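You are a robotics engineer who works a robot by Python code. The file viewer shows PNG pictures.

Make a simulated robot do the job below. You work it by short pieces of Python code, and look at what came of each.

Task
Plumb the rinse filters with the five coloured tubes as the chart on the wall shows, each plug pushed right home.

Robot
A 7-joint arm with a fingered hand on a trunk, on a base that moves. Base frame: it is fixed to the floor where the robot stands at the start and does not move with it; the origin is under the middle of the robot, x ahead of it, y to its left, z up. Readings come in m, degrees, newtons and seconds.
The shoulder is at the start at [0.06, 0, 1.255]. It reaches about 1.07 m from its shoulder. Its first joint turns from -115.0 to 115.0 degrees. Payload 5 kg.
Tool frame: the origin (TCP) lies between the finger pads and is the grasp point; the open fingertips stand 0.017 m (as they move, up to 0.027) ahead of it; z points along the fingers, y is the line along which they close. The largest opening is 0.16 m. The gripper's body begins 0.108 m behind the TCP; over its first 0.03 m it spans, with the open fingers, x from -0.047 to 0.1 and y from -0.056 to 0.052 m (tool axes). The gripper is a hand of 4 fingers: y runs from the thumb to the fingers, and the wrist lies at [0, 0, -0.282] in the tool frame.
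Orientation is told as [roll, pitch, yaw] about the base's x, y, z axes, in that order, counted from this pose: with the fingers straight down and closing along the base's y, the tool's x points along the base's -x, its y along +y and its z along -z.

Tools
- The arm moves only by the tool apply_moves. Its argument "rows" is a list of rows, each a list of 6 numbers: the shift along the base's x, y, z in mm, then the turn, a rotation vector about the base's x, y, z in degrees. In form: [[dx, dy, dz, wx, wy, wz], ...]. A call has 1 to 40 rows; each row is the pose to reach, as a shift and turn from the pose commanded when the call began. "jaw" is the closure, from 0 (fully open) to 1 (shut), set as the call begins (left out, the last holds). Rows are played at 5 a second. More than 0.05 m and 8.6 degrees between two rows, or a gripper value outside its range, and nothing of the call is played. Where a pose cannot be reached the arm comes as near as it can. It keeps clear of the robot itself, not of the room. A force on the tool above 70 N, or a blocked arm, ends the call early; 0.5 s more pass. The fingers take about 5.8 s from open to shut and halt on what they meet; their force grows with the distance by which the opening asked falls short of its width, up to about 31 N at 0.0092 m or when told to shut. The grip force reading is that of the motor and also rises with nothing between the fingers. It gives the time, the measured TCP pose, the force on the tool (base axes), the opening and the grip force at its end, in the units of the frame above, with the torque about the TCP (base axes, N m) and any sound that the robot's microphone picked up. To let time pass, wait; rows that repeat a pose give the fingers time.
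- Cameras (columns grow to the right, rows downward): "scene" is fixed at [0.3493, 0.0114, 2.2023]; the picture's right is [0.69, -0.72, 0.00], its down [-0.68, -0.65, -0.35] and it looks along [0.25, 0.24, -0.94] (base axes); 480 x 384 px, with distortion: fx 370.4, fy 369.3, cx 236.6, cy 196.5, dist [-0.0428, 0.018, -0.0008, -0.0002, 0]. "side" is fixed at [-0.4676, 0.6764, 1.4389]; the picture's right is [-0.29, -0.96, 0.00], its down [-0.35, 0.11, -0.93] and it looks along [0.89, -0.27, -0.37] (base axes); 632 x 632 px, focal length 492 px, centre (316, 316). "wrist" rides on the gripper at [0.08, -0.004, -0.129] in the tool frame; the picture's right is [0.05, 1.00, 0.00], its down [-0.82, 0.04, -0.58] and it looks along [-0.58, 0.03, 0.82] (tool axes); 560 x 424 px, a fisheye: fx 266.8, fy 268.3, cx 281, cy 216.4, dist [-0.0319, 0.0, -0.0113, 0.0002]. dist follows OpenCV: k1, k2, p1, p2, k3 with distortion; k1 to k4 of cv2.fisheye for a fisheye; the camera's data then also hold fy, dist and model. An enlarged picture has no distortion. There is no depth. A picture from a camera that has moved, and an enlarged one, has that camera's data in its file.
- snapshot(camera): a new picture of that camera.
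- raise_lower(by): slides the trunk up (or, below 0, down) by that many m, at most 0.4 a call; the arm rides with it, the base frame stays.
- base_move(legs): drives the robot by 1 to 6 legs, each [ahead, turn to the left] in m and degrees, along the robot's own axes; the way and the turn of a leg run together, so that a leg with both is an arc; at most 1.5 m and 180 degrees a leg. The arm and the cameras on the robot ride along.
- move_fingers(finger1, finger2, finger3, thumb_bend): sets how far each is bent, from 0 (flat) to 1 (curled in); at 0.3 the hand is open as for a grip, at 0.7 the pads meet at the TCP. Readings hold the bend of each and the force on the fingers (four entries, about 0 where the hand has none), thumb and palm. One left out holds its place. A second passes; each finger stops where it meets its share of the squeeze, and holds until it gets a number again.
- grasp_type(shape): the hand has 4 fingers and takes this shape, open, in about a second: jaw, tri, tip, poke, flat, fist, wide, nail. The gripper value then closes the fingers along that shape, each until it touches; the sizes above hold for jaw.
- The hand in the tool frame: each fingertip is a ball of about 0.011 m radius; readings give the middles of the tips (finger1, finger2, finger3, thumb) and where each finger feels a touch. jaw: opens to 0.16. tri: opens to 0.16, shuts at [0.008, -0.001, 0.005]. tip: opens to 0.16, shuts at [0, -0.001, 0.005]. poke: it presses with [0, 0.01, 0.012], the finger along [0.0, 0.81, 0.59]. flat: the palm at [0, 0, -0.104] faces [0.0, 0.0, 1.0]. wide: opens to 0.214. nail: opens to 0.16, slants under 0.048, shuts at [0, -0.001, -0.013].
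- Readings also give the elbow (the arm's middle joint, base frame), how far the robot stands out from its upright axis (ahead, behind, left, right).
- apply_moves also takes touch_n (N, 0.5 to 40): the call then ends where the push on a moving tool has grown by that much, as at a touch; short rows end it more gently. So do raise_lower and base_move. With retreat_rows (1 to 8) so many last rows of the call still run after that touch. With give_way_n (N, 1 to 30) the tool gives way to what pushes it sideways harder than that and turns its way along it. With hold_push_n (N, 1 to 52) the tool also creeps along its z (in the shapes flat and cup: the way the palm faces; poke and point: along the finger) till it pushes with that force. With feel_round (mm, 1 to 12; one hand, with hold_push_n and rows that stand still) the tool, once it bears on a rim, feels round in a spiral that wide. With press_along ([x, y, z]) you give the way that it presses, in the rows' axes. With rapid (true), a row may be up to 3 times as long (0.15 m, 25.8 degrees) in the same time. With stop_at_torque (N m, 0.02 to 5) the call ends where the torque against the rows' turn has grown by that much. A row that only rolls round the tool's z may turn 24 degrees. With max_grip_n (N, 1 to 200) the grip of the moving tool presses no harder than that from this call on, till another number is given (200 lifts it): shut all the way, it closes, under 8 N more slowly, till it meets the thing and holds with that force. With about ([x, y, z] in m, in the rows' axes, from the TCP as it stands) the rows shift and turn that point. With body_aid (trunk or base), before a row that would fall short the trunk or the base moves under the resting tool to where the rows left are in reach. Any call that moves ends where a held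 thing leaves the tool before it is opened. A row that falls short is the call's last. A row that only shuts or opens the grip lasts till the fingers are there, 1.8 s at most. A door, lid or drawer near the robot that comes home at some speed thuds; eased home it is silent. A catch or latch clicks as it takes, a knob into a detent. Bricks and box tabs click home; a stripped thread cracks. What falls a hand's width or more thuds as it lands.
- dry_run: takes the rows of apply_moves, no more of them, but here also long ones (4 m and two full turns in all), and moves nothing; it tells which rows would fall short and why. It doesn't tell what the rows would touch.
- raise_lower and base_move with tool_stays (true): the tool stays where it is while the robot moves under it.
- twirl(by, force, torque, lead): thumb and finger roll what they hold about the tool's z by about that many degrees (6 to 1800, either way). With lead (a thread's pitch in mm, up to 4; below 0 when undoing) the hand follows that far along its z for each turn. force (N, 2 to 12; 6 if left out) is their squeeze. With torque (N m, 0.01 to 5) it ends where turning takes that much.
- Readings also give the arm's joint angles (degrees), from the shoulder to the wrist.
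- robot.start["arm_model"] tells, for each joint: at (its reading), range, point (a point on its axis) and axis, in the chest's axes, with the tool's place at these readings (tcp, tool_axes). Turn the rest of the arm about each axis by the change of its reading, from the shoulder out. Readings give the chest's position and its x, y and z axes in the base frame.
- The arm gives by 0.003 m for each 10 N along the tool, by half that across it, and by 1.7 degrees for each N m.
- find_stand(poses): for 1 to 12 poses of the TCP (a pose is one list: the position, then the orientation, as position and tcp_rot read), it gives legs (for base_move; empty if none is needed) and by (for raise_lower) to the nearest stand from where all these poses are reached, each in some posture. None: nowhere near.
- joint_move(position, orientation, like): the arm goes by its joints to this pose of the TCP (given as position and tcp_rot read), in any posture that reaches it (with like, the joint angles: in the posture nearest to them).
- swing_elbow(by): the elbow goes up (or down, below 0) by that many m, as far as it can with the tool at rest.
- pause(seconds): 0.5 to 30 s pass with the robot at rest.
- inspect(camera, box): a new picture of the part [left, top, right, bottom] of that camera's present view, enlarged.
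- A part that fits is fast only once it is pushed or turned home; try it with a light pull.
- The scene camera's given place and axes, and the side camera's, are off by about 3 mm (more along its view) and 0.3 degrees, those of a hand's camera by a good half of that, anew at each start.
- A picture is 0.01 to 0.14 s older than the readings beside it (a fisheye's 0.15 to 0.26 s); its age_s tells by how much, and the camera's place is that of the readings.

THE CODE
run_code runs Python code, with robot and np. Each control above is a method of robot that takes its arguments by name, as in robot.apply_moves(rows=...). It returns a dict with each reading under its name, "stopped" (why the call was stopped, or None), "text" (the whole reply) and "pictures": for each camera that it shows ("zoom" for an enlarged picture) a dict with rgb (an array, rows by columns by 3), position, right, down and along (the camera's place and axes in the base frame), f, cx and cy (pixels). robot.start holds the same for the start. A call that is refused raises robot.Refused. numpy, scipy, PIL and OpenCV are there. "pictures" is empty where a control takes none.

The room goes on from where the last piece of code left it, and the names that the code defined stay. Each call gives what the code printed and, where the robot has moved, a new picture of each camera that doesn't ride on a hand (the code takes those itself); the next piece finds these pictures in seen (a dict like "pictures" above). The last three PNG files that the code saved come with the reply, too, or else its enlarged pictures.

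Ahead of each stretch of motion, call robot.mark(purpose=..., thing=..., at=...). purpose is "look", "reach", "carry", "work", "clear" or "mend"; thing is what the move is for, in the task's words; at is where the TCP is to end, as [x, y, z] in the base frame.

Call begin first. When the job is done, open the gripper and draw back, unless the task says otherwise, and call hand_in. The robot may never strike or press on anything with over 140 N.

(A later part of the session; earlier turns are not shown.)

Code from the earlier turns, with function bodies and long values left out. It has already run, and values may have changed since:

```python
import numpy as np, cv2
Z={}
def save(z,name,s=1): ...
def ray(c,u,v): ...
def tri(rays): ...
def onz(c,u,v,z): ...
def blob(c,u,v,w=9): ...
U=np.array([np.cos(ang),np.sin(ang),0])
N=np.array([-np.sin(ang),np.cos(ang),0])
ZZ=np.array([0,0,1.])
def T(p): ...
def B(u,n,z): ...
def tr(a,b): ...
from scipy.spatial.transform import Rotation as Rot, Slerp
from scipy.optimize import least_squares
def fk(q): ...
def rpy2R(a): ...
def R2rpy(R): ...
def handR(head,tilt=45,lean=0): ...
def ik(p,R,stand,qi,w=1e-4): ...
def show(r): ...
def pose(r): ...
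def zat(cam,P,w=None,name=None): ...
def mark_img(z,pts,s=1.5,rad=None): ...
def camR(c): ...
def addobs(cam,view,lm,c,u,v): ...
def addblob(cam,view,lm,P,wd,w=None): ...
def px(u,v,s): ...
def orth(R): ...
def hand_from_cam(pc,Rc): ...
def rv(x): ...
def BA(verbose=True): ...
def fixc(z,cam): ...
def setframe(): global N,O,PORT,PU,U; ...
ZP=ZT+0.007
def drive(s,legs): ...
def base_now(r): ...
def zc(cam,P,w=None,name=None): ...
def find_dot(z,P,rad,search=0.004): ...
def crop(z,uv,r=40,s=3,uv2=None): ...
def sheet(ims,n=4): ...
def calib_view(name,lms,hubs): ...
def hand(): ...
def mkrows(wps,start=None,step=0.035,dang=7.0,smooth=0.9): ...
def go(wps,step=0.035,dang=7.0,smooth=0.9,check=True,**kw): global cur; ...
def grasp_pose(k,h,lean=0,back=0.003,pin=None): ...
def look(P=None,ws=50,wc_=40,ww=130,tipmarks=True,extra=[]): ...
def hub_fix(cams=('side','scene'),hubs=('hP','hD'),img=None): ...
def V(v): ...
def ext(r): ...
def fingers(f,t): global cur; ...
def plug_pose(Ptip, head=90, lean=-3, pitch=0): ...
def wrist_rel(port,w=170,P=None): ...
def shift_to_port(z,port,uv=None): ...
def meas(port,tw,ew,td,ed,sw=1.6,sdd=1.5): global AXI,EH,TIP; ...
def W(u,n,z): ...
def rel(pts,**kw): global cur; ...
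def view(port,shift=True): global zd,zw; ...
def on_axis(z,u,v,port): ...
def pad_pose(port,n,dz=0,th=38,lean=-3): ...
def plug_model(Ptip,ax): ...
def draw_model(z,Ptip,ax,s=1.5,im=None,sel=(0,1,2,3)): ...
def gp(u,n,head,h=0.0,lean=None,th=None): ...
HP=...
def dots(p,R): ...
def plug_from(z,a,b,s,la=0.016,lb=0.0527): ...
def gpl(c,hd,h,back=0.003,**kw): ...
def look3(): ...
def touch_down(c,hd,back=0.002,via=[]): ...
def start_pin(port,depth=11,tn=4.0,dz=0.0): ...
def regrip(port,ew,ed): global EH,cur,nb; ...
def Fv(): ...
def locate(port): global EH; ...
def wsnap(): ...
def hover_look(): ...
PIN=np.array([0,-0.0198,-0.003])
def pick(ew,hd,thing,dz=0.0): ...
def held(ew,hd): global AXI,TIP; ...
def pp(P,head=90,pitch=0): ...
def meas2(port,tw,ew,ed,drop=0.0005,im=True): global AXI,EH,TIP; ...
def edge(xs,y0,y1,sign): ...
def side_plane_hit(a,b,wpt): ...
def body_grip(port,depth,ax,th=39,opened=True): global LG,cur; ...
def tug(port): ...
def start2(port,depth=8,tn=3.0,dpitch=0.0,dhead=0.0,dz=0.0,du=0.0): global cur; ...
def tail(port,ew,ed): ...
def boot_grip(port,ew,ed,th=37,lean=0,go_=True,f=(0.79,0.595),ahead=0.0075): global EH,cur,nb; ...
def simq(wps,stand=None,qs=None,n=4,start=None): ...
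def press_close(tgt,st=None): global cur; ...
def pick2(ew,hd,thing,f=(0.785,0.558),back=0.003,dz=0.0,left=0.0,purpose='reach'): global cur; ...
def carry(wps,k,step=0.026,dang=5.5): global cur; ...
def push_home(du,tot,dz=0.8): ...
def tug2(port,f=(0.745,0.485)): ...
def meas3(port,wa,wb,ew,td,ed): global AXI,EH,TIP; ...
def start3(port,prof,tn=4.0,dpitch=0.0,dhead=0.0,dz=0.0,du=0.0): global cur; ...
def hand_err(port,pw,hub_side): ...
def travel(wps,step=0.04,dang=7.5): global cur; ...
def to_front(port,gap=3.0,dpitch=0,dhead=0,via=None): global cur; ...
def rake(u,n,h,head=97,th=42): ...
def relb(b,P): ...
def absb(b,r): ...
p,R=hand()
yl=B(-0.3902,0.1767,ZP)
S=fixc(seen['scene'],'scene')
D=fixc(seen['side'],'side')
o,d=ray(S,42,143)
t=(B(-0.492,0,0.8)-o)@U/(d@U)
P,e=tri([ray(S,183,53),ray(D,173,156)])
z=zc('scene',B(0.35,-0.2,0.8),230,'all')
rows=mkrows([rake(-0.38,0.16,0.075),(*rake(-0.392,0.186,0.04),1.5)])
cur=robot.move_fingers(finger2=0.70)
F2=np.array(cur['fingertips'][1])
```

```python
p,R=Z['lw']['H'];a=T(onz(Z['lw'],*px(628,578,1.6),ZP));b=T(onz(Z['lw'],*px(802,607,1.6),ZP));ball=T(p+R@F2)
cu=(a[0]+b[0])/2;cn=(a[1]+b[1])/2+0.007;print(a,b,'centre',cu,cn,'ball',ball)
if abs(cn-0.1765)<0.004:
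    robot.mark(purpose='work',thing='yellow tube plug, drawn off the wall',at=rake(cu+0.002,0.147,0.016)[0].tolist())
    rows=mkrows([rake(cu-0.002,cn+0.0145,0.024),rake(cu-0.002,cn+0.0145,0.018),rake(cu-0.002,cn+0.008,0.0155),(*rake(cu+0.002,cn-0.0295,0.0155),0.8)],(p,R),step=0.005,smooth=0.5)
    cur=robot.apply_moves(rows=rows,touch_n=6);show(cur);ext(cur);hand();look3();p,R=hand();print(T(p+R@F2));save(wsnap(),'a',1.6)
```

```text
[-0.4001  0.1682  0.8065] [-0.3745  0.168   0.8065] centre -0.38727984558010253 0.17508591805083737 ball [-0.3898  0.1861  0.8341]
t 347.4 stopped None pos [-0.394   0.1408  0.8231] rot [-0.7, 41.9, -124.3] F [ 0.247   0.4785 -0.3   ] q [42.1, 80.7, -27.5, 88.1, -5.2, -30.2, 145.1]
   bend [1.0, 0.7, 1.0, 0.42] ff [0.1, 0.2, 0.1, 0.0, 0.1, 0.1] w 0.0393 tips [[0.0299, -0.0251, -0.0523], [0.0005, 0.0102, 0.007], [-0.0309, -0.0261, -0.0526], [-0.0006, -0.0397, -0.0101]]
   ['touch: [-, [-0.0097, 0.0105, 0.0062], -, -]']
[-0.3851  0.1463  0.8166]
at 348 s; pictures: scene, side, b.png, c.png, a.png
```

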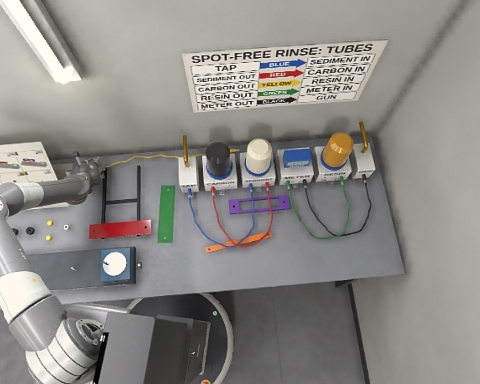

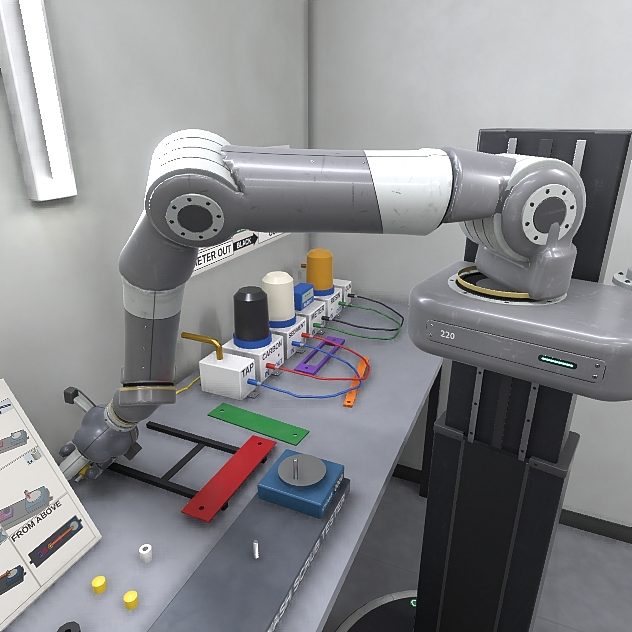

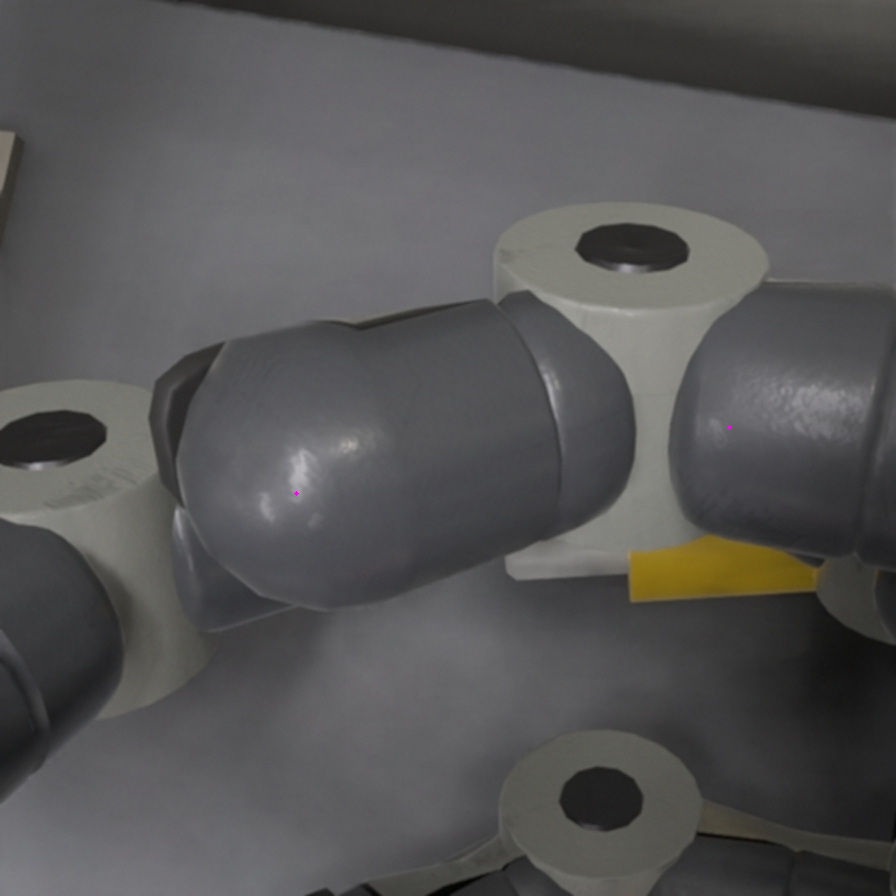

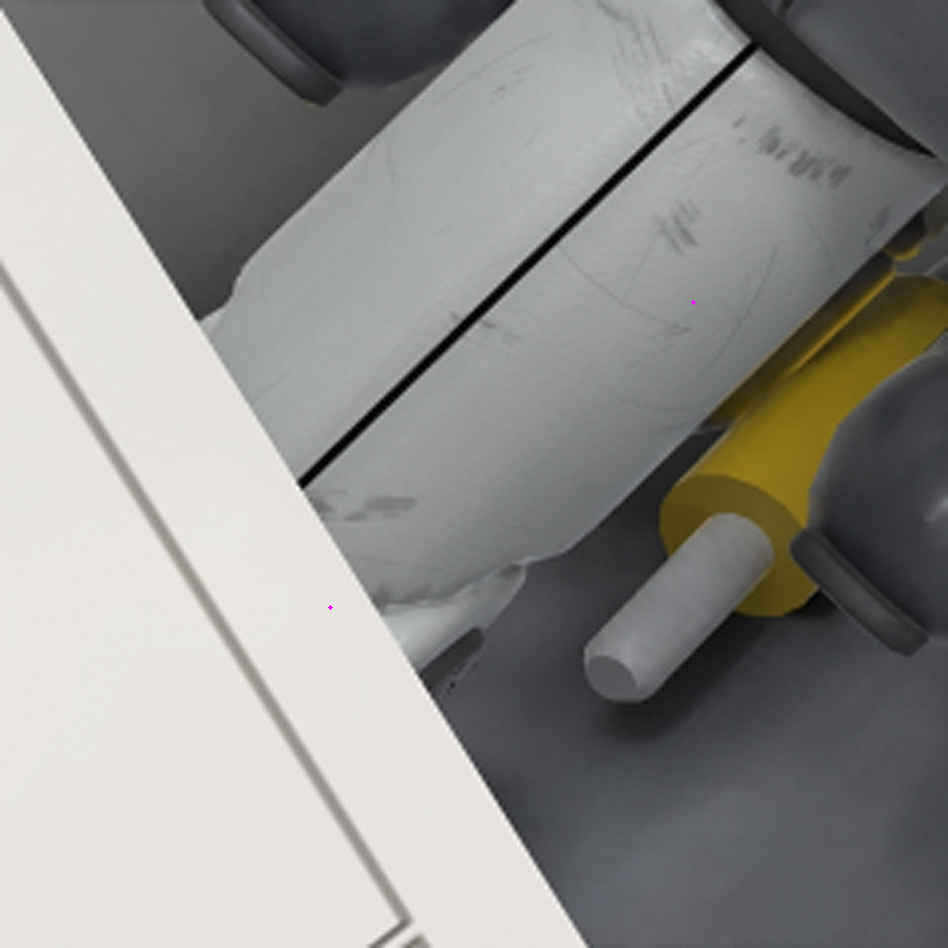

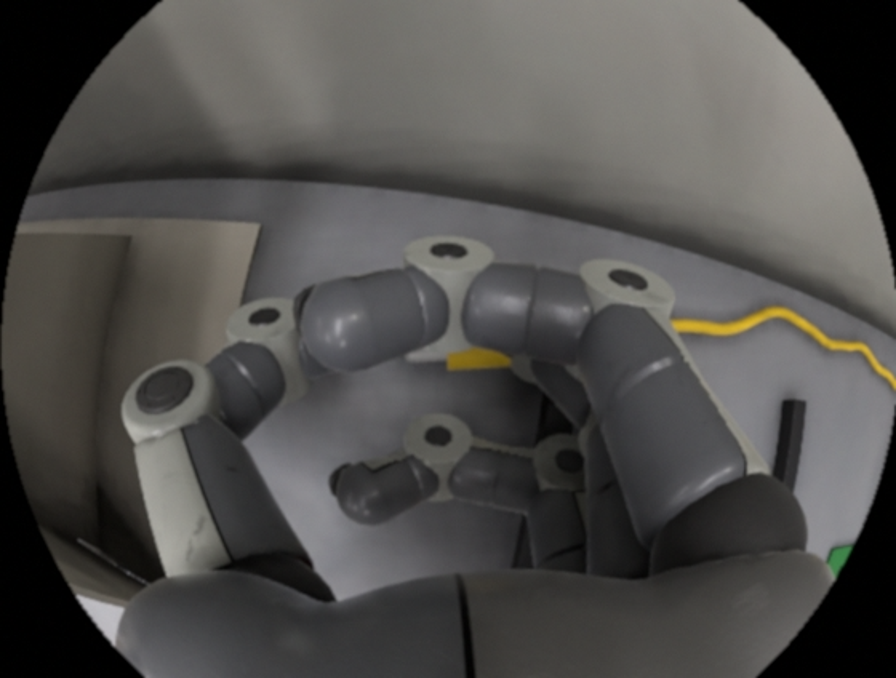

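```python
def ik3(p,R,stand,qi,q3):
    c=B(stand[0],stand[1],stand[3]);Rc=Rot.from_euler('z',stand[2]+np.degrees(np.arctan2(U[1],U[0])),degrees=True).as_matrix()
    pl=Rc.T@(p-c);Rl=Rc.T@R
    def res(q):
        a,b,_=fk(q);return np.r_[a-pl,0.3*Rot.from_matrix(b@Rl.T).as_rotvec(),1e-3*(q[2]-q3),1e-6*(q-qi)]
    r=least_squares(res,np.array(qi,float),x_scale=50);return r.x,np.linalg.norm(r.fun[:6])
def fkw(q,stand):
    c=B(stand[0],stand[1],stand[3]);Rc=Rot.from_euler('z',stand[2]+np.degrees(np.arctan2(U[1],U[0])),degrees=True).as_matrix()
    a,b,pts=fk(q);return c+Rc@a,Rc@b,c+pts@Rc.T
def stand_now():
    b=base_now(cur);t=T(cur['chest position']);return (t[0],t[1],b[2],t[2])
st=stand_now()
a=T(onz(Z['lw'],*px(631,601,1.6),ZP));b=T(onz(Z['lw'],*px(815,591,1.6),ZP));print(a,b,np.degrees(np.arctan2(*(b-a)[1::-1])))
for hd_,th_,ln in [(10,0,2),(10,0,6),(10,10,2),(10,-10,2),(20,0,2)]:
  for q3 in (-45,-30,-15,0):
    q,e=ik3(*gp(-0.383,0.133,hd_,0.03,th=th_,lean=ln),st,[50,80,q3,55,20,45,165],q3);print(hd_,th_,ln,q.round(0),round(e,4))
w=gp(-0.383,0.133,10,0.0,th=0);print([T(w[0]+w[1]@h).round(3).tolist() for h in HP],T(w[0]+w[1]@[0,0,-0.282]))
```

```text
[-0.395   0.1241  0.8065] [-0.3713  0.1292  0.8065] 12.181127774070195
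10 0 2 [ 44.  86. -45.  61.  45.  61. 137.] 0.0
10 0 2 [ 51.  81. -30.  61.  29.  54. 147.] 0.0
10 0 2 [ 58.  78. -15.  61.   9.  49. 158.] 0.0
10 0 2 [ 66.  77.  -0.  61. -12.  47. 170.] 0.0
10 0 6 [ 42.  85. -45.  66.  52.  55. 134.] 0.0
10 0 6 [ 49.  79. -30.  66.  35.  46. 144.] 0.0
10 0 6 [ 58.  76. -15.  66.  15.  40. 157.] 0.0
10 0 6 [ 66.  75.  -0.  66. -10.  38. 172.] 0.0
10 10 2 [ 41.  87. -45.  59.  33.  58. 151.] 0.0
10 10 2 [ 47.  82. -30.  59.  15.  52. 162.] 0.0
10 10 2 [ 55.  79. -15.  59.  -6.  49. 173.] 0.0
10 10 2 [ 62.  78.  -0.  59. -28.  50. 184.] 0.0
10 -10 2 [ 48.  87. -45.  60.  53.  68. 125.] 0.0
10 -10 2 [ 55.  82. -30.  60.  39.  59. 133.] 0.0
10 -10 2 [ 63.  79. -15.  60.  22.  52. 142.] 0.0
10 -10 2 [ 70.  78.  -0.  60.   3.  48. 153.] 0.0
20 0 2 [ 45.  86. -45.  60.  45.  62. 127.] 0.0
20 0 2 [ 51.  81. -30.  60.  29.  54. 136.] 0.0
20 0 2 [ 59.  78. -15.  60.  10.  49. 147.] 0.0
20 0 2 [ 67.  77.  -0.  60. -12.  47. 159.] 0.0
[[-0.343, 0.081, 0.855], [-0.351, 0.122, 0.846], [-0.342, 0.076, 0.908], [-0.402, 0.071, 0.855], [-0.371, 0.068, 0.856], [-0.337, 0.076, 0.928], [-0.292, 0.124, 0.939], [-0.392, 0.182, 0.87], [-0.391, 0.178, 0.827]] [-0.3779  0.1039  1.0909]
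at 348 s; pictures: none, as the robot has not moved
```

```python
p,R=hand();qn=np.array(cur['joint angles'])
w1=(p+W(0,0.004,0.012),R);w2=(p+W(0.002,-0.002,0.042),R)
qa,_=ik3(*w2,st,qn,-27);wE=gp(-0.383,0.130,11,0.034,th=0,lean=4);qb,_=ik3(*wE,st,[51,81,-25,61,25,50,150],-24)
wps=[(*w1,4),(*w2,1.5)]
for t in np.linspace(0,1,7)[1:]:
    P_,R_,_=fkw(qa+(qb-qa)*t,st);wps.append((P_,R_))
    pts=np.array([T(P_+R_@h) for h in list(HP)+[F2]]);print(T(P_+R_@PIN).round(3),'min u',pts[:,0].min().round(3),'max n',pts[:,1].max().round(3),'min z',pts[:,2].min().round(3))
rows=mkrows(wps,(p,R),0.035,7,0.6);print(len(rows),robot.dry_run(rows=rows)['text'])
```

```text
[-0.377  0.156  0.864] min u -0.432 max n 0.158 min z 0.854
[-0.35   0.164  0.858] min u -0.406 max n 0.176 min z 0.847
[-0.335  0.162  0.851] min u -0.387 max n 0.185 min z 0.838
[-0.336  0.153  0.845] min u -0.377 max n 0.185 min z 0.831
[-0.352  0.141  0.842] min u -0.379 max n 0.181 min z 0.828
[-0.383  0.13   0.847] min u -0.401 max n 0.177 min z 0.835
18 every row is in reach
fingertips at the last pose, as now bent (base frame): [[0.428, 0.859, 0.897], [0.387, 0.847, 0.836], [0.377, 0.889, 0.898], [0.411, 0.889, 0.856]]
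at 348 s; pictures: scene, side
```

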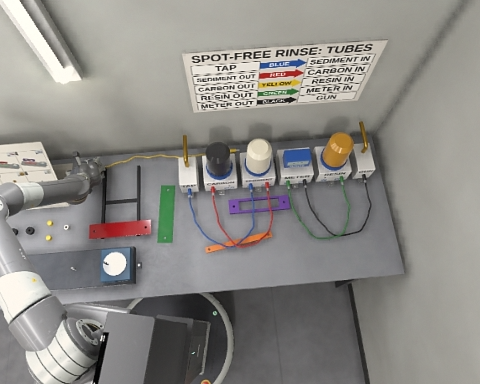

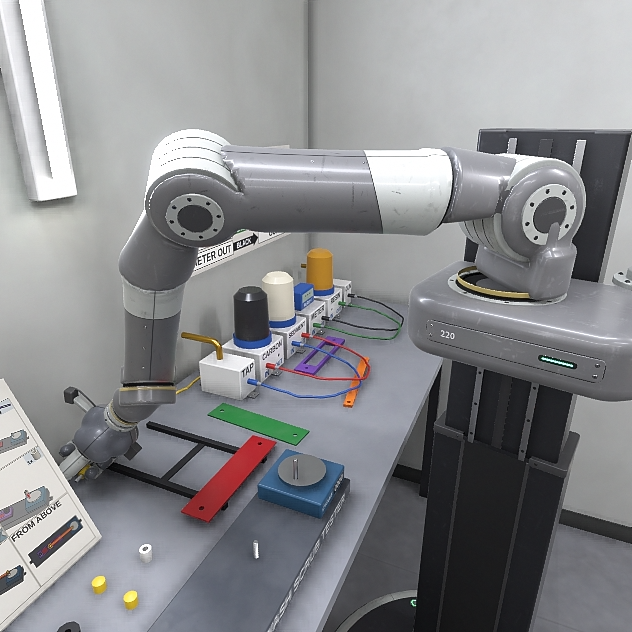

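```python
def ikpos(P,q,st,L=PIN):
    q=np.array(q,float)
    def res(x):
        qq=q.copy();qq[[0,1,3]]=x;a,b,_=fkw(qq,st);return a+b@L-P
    q[[0,1,3]]=least_squares(res,q[[0,1,3]],x_scale=50).x;return q
wps=[(*w1,4),(*w2,1.5)];Pa=w2[0]+R@PIN;Pb=wE[0]+wE[1]@PIN;ok=True
for t in np.linspace(0,1,7)[1:]:
    q=ikpos(Pa+(Pb-Pa)*t,qa+(qb-qa)*t,st);P_,R_,_=fkw(q,st);wps.append((P_,R_))
    pts=np.array([T(P_+R_@h) for h in list(HP)+[F2,[0,0,-0.282]]]);print(q.round(0),'min u',pts[:,0].min().round(3),'max n',pts[:,1].max().round(3),'min z',pts[:,2].min().round(3),'wrist',pts[-1].round(3))
    ok&=pts[:,0].min()>-0.46 and pts[:,1].max()<0.182 and pts[-1,0]>-0.435
rows=mkrows(wps,(p,R),0.035,7,0.6);d=robot.dry_run(rows=rows)['text'];print(len(rows),d[:100],ok)
if ok and d.startswith('every row'):
    robot.mark(purpose='reach',thing='yellow tube plug',at=gp(-0.383,0.132,11,-0.002,th=0,lean=4)[0].tolist())
    cur=robot.apply_moves(rows=rows);show(cur);ext(cur);hand();hand();look3()
```

```text
[ 40.  74. -27.  91.  -1. -17. 144.] min u -0.462 max n 0.136 min z 0.854 wrist [-0.399 -0.042  1.081]
[ 40.  74. -26.  88.   4.  -4. 145.] min u -0.459 max n 0.141 min z 0.849 wrist [-0.42  -0.026  1.089]
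[ 41.  74. -26.  83.   9.   9. 146.] min u -0.451 max n 0.152 min z 0.844 wrist [-0.431 -0.003  1.099]
[ 44.  75. -25.  77.  14.  21. 147.] min u -0.437 max n 0.162 min z 0.84 wrist [-0.428  0.027  1.11 ]
[ 48.  76. -25.  71.  19.  34. 148.] min u -0.416 max n 0.169 min z 0.836 wrist [-0.41  0.06  1.12]
[ 53.  78. -24.  65.  25.  47. 149.] min u -0.401 max n 0.177 min z 0.835 wrist [-0.376  0.092  1.124]
18 every row is in reach
fingertips at the last pose, as now bent (base frame): [[0.428, 0.859, 0.897], False
at 348 s; pictures: scene, side
```

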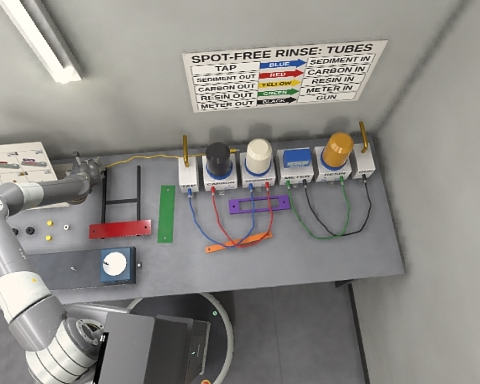

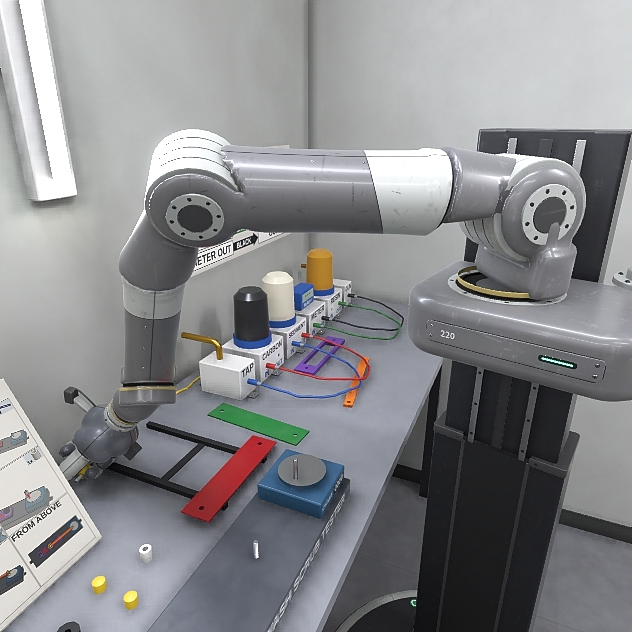

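```python
wps=[(*w1,4),(*w2,1.5)]
for t in np.linspace(0,1,7)[1:]:
    q=ikpos(Pa+(Pb-Pa)*t+0.018*np.sin(np.pi*t**0.7)*U,qa+(qb-qa)*t,st);P_,R_,_=fkw(q,st);wps.append((P_,R_))
rows=mkrows(wps,(p,R),0.035,7,0.6);d=robot.dry_run(rows=rows)['text'];print(len(rows),d[:100])
if d.startswith('every row'):
    robot.mark(purpose='reach',thing='yellow tube plug',at=gp(-0.383,0.132,11,-0.002,th=0,lean=4)[0].tolist())
    cur=robot.apply_moves(rows=rows);show(cur);ext(cur);hand();hand();look3()
```

```text
18 every row is in reach
fingertips at the last pose, as now bent (base frame): [[0.428, 0.859, 0.897],
t 351.6 stopped None pos [-0.3781  0.1095  0.8446] rot [-4.1, 0.1, 150.6] F [1.169  0.4832 0.7   ] q [57.3, 76.3, -16.5, 64.9, 14.3, 44.0, 154.5]
   bend [1.0, 0.7, 1.0, 0.42] ff [0.0, 0.1, 0.0, 0.0, 0.0, 0.1] w 0.0393 tips [[0.0299, -0.0251, -0.0523], [-0.0002, 0.0112, 0.0049], [-0.0309, -0.0261, -0.0526], [-0.0006, -0.0397, -0.0101]]
at 352 s; pictures: scene, side, a.png, b.png, c.png
```

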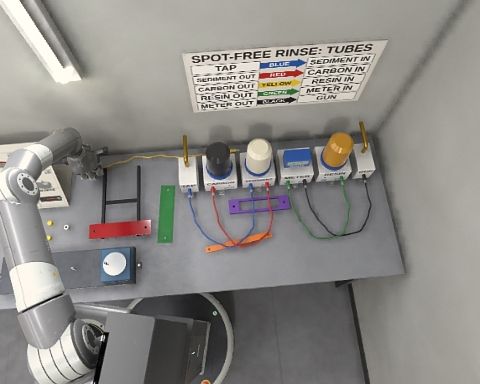

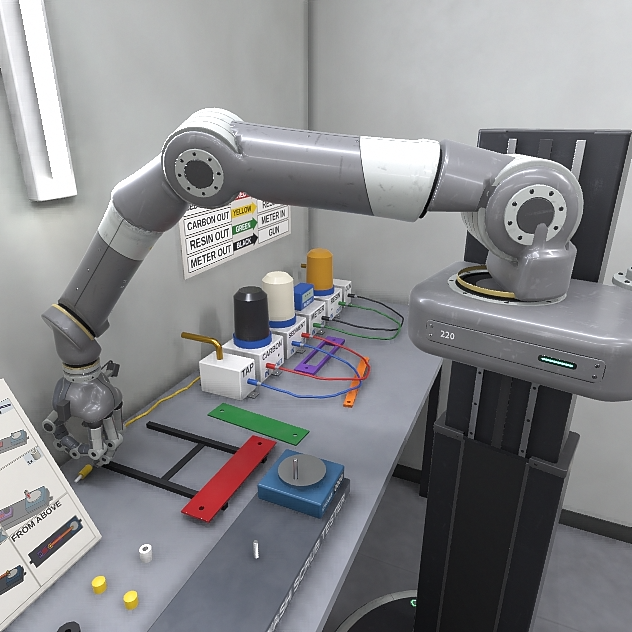

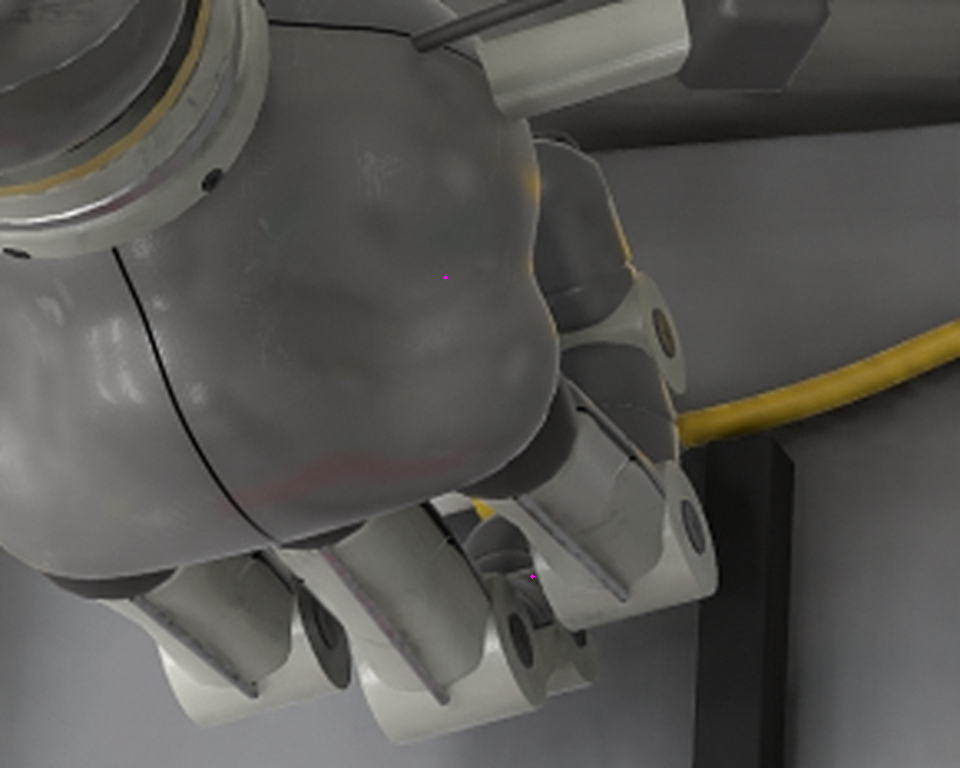

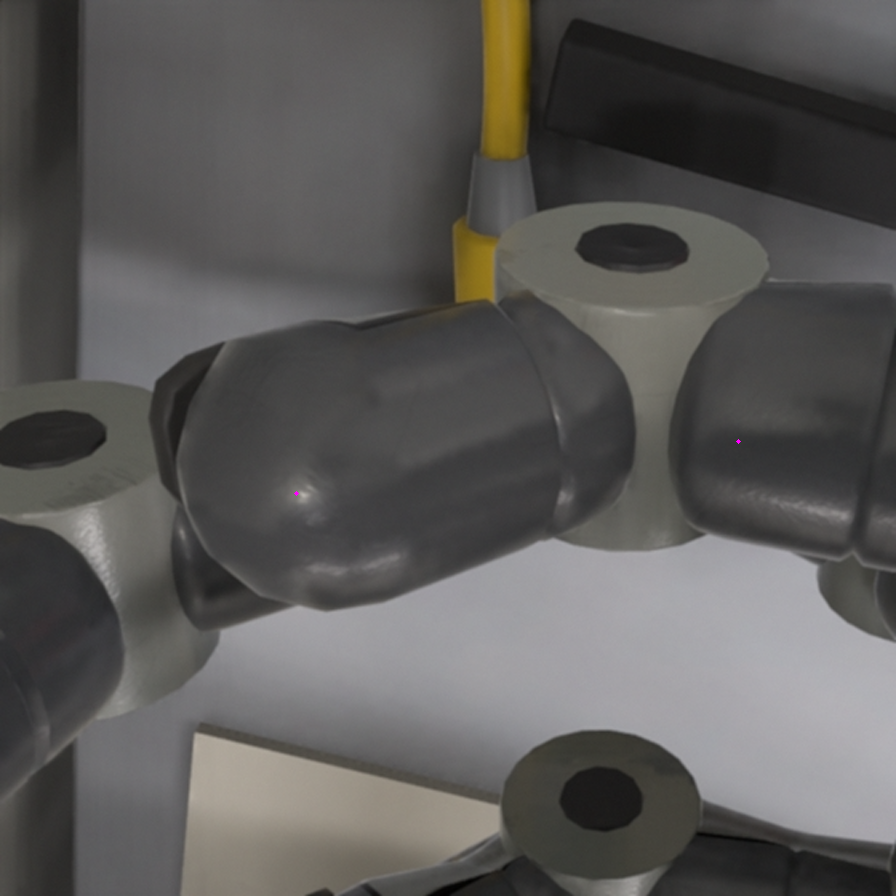

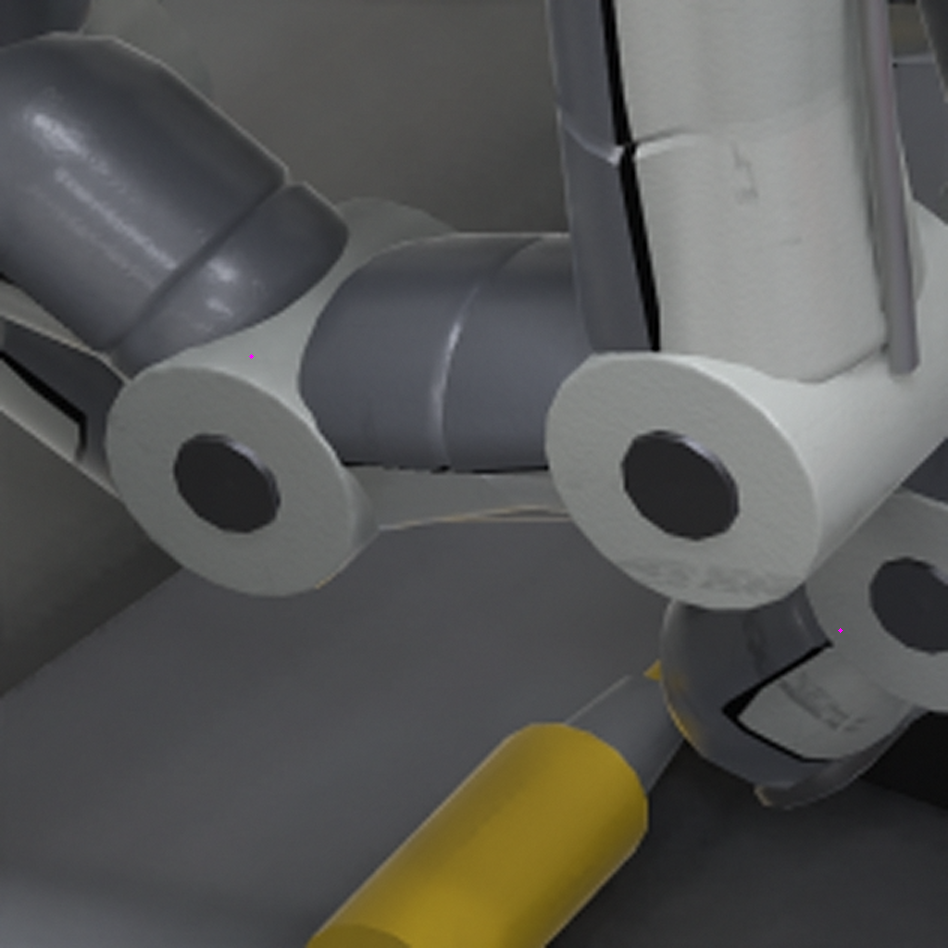

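```python
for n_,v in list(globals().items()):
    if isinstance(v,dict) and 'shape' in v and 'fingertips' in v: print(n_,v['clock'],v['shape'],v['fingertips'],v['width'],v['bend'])
print(robot.start.get('shape'),robot.start.get('fingertips'))
import linecache
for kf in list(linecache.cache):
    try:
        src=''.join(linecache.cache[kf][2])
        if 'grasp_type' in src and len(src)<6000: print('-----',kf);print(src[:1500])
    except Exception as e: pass
z=zc('side',B(-0.383,0.131,ZP),40,'ld');save(z,'c',1.5)
print(T(onz(Z['lw'],*px(502,162,1.6),ZP)))
```

```text
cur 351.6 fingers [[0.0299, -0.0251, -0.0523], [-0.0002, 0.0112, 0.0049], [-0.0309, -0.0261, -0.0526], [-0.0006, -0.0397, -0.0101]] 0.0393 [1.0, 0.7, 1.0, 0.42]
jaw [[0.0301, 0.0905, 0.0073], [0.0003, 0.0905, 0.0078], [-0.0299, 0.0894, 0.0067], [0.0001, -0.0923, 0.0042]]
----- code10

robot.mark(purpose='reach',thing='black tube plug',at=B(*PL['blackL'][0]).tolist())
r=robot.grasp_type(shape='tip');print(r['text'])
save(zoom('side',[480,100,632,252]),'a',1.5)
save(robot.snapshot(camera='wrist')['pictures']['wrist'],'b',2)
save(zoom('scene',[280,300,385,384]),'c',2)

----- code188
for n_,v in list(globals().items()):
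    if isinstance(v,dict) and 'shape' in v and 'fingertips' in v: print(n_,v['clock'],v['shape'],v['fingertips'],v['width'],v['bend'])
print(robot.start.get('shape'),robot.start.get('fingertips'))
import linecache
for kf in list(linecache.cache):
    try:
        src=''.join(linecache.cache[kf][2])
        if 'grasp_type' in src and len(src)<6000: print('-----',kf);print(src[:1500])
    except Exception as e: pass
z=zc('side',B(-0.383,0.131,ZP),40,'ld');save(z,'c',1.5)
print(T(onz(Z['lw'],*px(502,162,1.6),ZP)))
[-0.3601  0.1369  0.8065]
at 352 s; pictures: c.png
```

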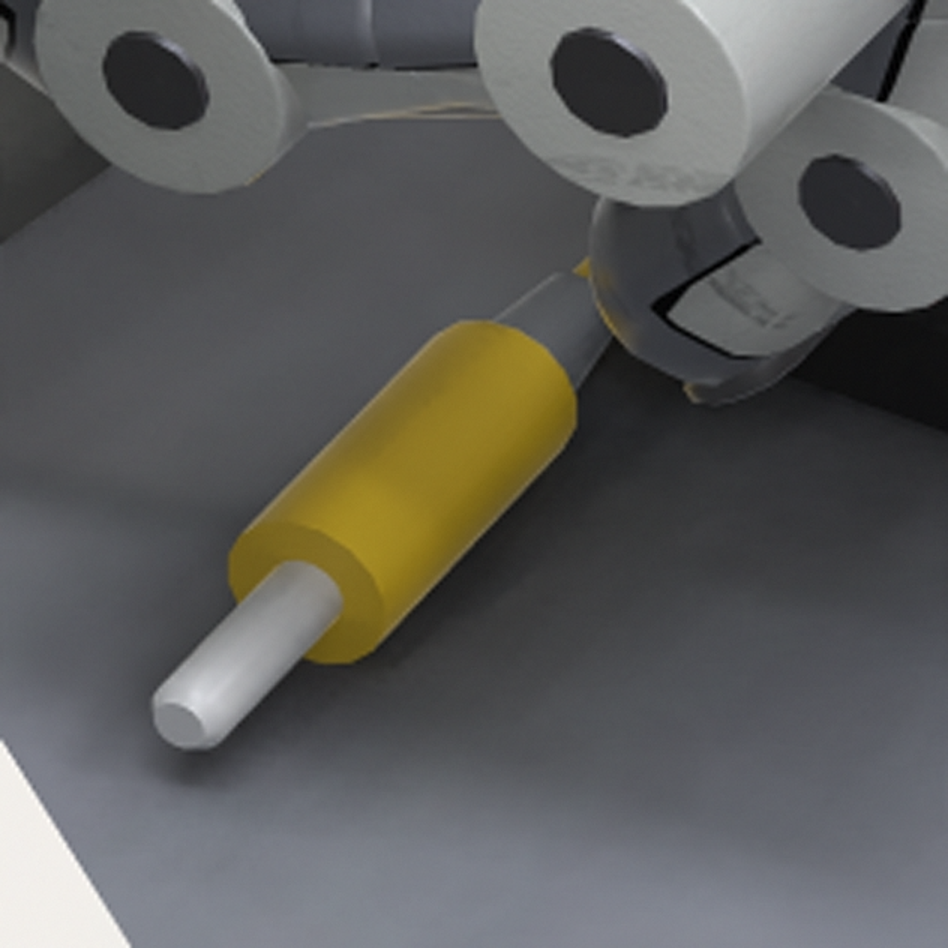

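```python
Pt=T(onz(Z['ld'],*px(180,721,1.5),ZP));Pb=T(onz(Z['ld'],*px(585,303,1.5),ZP));print(Pt,Pb,np.degrees(np.arctan2(*(Pb-Pt)[1::-1])),np.linalg.norm(Pb-Pt))
RN=handR(13,0,1.5)
robot.mark(purpose='reach',thing='yellow tube plug',at=B(-0.382,0.132,0.803).tolist())
cur=robot.apply_moves(rows=mkrows([(B(-0.375,0.086,0.865),RN)],None,0.015,5));show(cur)
cur=robot.grasp_type(shape='nail');show(cur);ext(cur)
cur=robot.apply_moves(rows=[[0]*6]*3,jaw=0.83);show(cur);ext(cur)
hand();p,R=hand();save(zc('side',p-0.04*ZZ,130,'ld'),'a',1.5);save(wsnap(),'b',1.6)
```

```text
[-0.4133  0.1288  0.8065] [-0.3623  0.1398  0.8065] 12.19363326786653 0.05216256780625306
t 352.9 stopped None pos [-0.3754  0.0873  0.8666] rot [-1.7, 0.2, 151.8] F [ 0.685  -0.3327  0.1   ] q [57.2, 71.8, -15.4, 70.2, 11.2, 45.6, 153.9]
   bend [1.0, 0.7, 1.0, 0.42] ff [0.0, 0.1, 0.1, 0.0, 0.0, 0.0] w 0.0393 tips [[0.0299, -0.0251, -0.0523], [-0.0002, 0.0112, 0.0049], [-0.0309, -0.0261, -0.0526], [-0.0006, -0.0397, -0.0101]]
t 353.8 stopped None pos [-0.3753  0.0873  0.8665] rot [-1.7, 0.2, 151.8] F [-0.1613 -0.272  -1.1   ] q [57.2, 71.9, -15.4, 70.1, 11.2, 45.7, 153.9]
   bend [0.11, 0.31, 0.06, 0.32] ff [0.1, 0.0, 0.1, 0.1, 0.0, 0.1] w 0.1597 tips [[0.0299, 0.1138, -0.0058], [0.0002, 0.0892, 0.0078], [-0.0307, 0.1204, -0.011], [-0.0001, -0.0909, 0.0047]]
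t 356.7 stopped None pos [-0.3753  0.0874  0.8664] rot [-1.7, 0.2, 151.8] F [0.1512 0.1309 0.2   ] q [57.2, 71.9, -15.4, 70.2, 11.2, 45.6, 153.9]
   bend [0.01, 0.68, 0.02, 0.54] ff [0.0, 0.0, 0.0, 0.1, 0.1, 0.1] w 0.0286 tips [[0.0304, 0.1251, -0.0151], [0.0006, 0.0241, -0.0116], [-0.0304, 0.1249, -0.0145], [0.0, -0.0276, -0.0145]]
   ['mean force: [-0.07, 0.07, 0.04]']
at 357 s; pictures: scene, side, a.png, b.png
```

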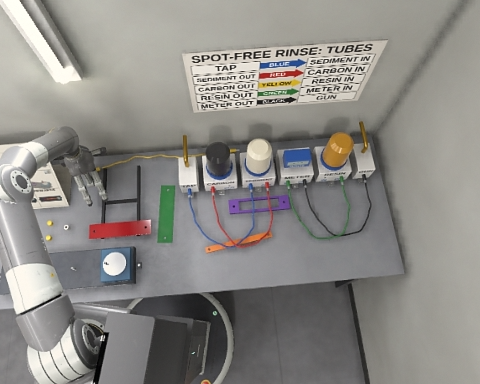

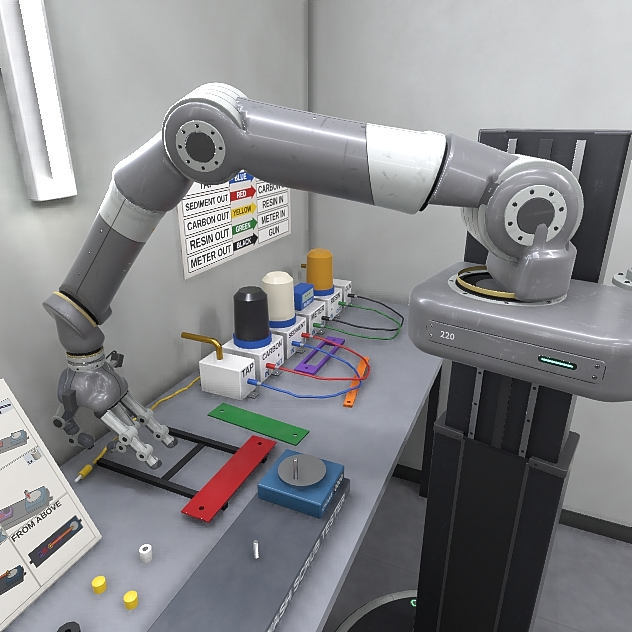

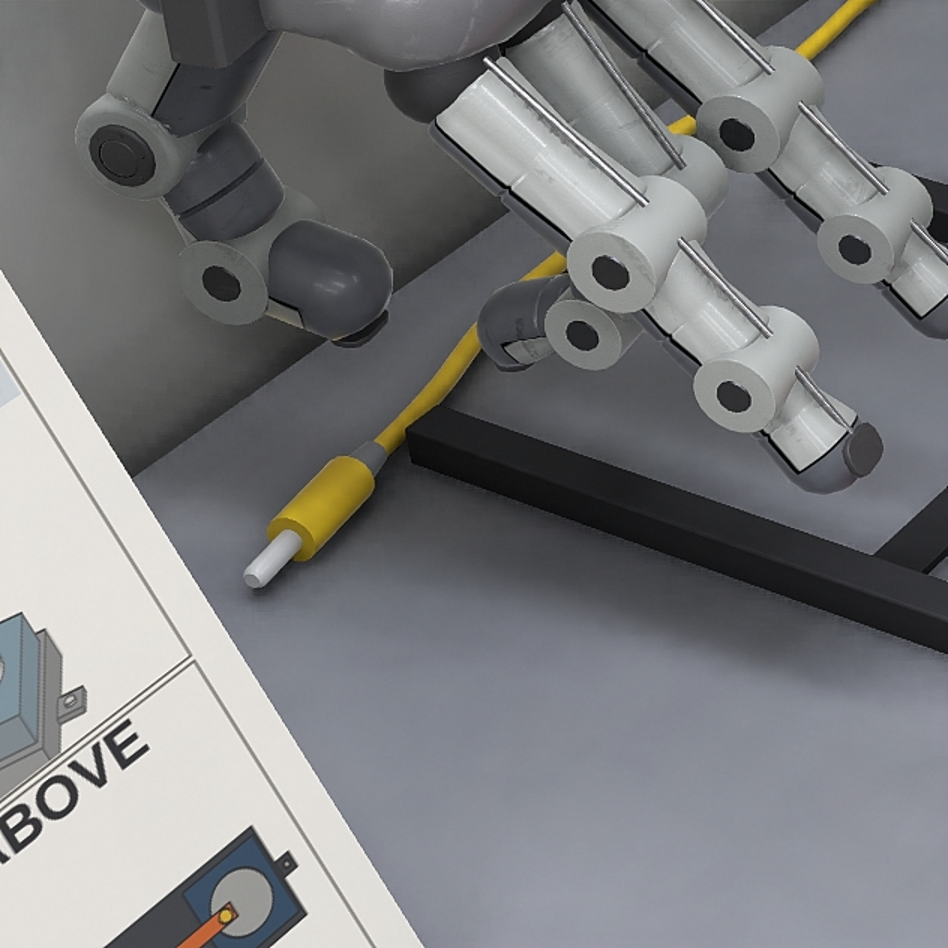

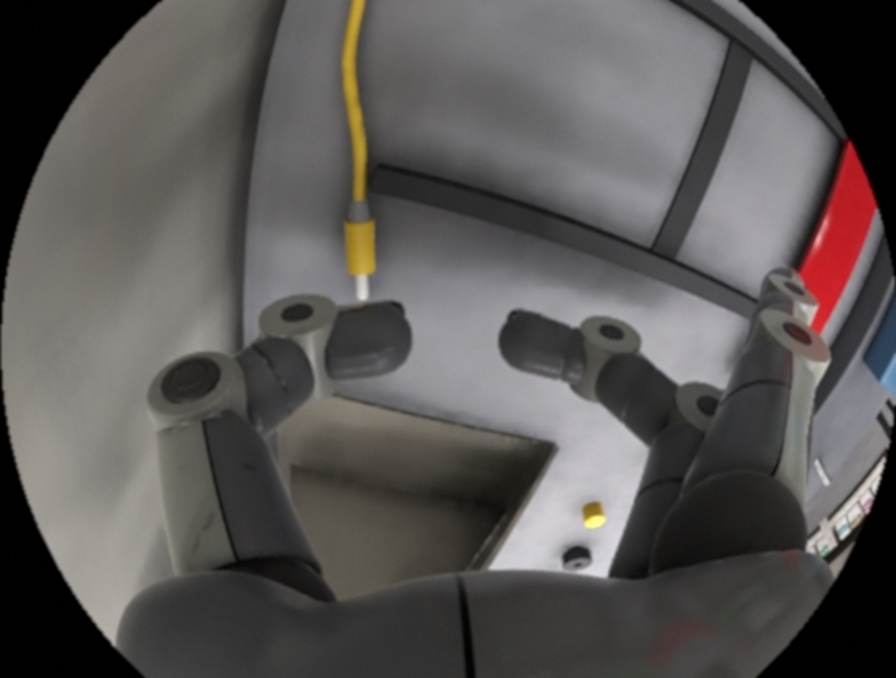

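```python
w=fixc(wsnap(),'wrist');p,R=w['H']
def onx(z,uv,x,H):
    p,R=H;o,d=ray(z,*uv);o=R.T@(o-p);d=R.T@d;return o+d*(x-o[0])/d[0]
print('thumb up',onx(w,px(190,381,1.6),0.0145,w['H']),onx(Z['ld'],px(122,155,1.5),-0.0145,w['H']))
print('thumb hub',onx(w,px(296,313,1.6),0.0135,w['H']),onx(Z['ld'],px(222,283,1.5),-0.0135,w['H']))
print('nail corners',onx(Z['ld'],px(388,315,1.5),0.005,w['H']),onx(Z['ld'],px(357,345,1.5),-0.005,w['H']))
print('crossbar',T(onz(w,*px(652,247,1.6),0.806)),T(onz(w,*px(677,258,1.6),0.806)))
z=zc('wrist',B(-0.383,0.132,ZP),110,'lw');save(z,'a',1.6)
```

```text
thumb up [ 0.0145 -0.0692 -0.0561] [-0.0145 -0.0729 -0.0568]
thumb hub [ 0.0135 -0.0495 -0.0203] [-0.0135 -0.0522 -0.0209]
nail corners [ 0.005  -0.021  -0.0029] [-0.005  -0.0235 -0.0005]
crossbar [-0.3399 -0.0052  0.806 ] [-0.3399 -0.0222  0.806 ]
at 357 s; pictures: a.png
```

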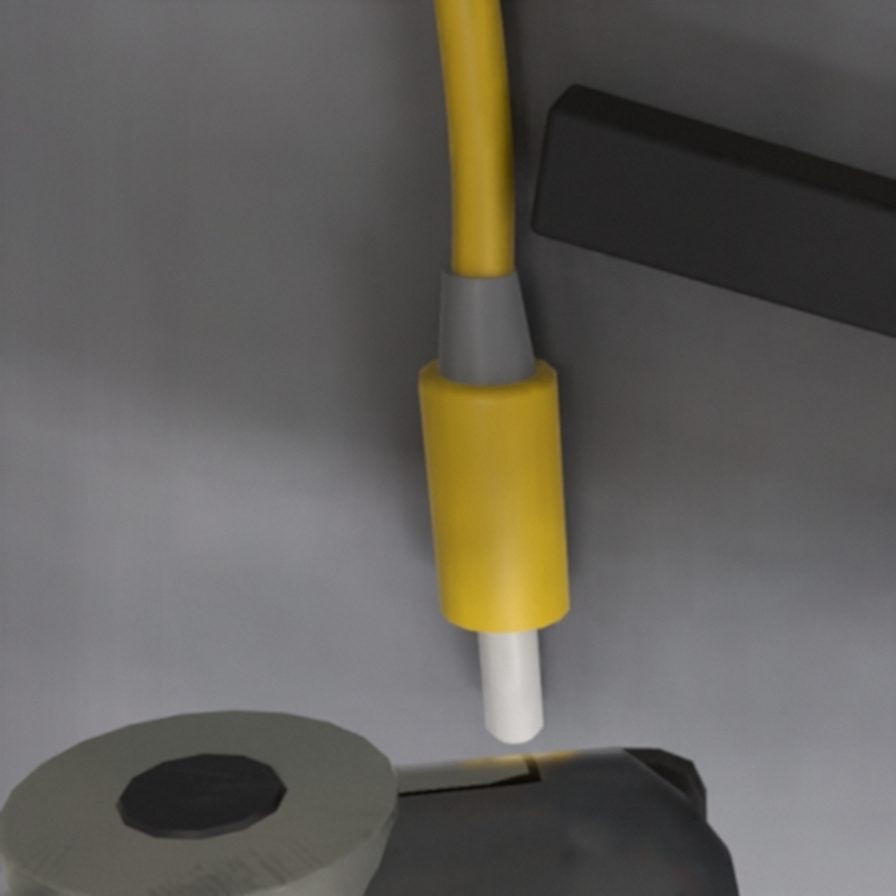

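```python
c,hd=plug_from(Z['lw'],(506.5,609),(487.5,372),1.6,0.016,0.042)
RN=handR(12.5,0,0);TB=np.array(cur['fingertips'][3]);yv=RN[:,1]
def tb(off,h): return (B(c[0],c[1],0.8+h)-off*yv-RN@TB,RN)
w=tb(0.0135,0.034);print(T(w[0]),'knuckle',T(w[0]+RN@[0.0145,-0.0845,-0.056]))
cur=robot.apply_moves(rows=mkrows([tb(0.006,0.045),(*w,1.5)],None,0.014,4,0.6),touch_n=3);show(cur);ext(cur)
hand();p,R=hand();save(zc('side',p-0.03*ZZ+0.02*N,105,'ld'),'a',1.5);save(zc('wrist',p,200,'lw'),'b',1.6);print(T(p+R@TB))
```

```text
centre [-0.3825  0.1323  0.8065] head -167.18797438414984 len err 5.0337333507271403e-05
[-0.3795  0.1185  0.8195] knuckle [-0.3836  0.2041  0.8755]
t 360.0 stopped None pos [-0.3819  0.1168  0.8207] rot [-0.3, -0.1, 151.8] F [-0.8011 -0.297   0.5   ] q [58.6, 83.3, -16.8, 52.9, 9.3, 53.9, 154.0]
   bend [0.01, 0.68, 0.02, 0.54] ff [0.0, 0.0, 0.0, 0.0, 0.1, 0.1] w 0.0286 tips [[0.0304, 0.1251, -0.0151], [0.0006, 0.0241, -0.0116], [-0.0304, 0.1249, -0.0145], [0.0, -0.0276, -0.0145]]
[-0.3878  0.1443  0.834 ]
at 360 s; pictures: scene, side, a.png, b.png
```

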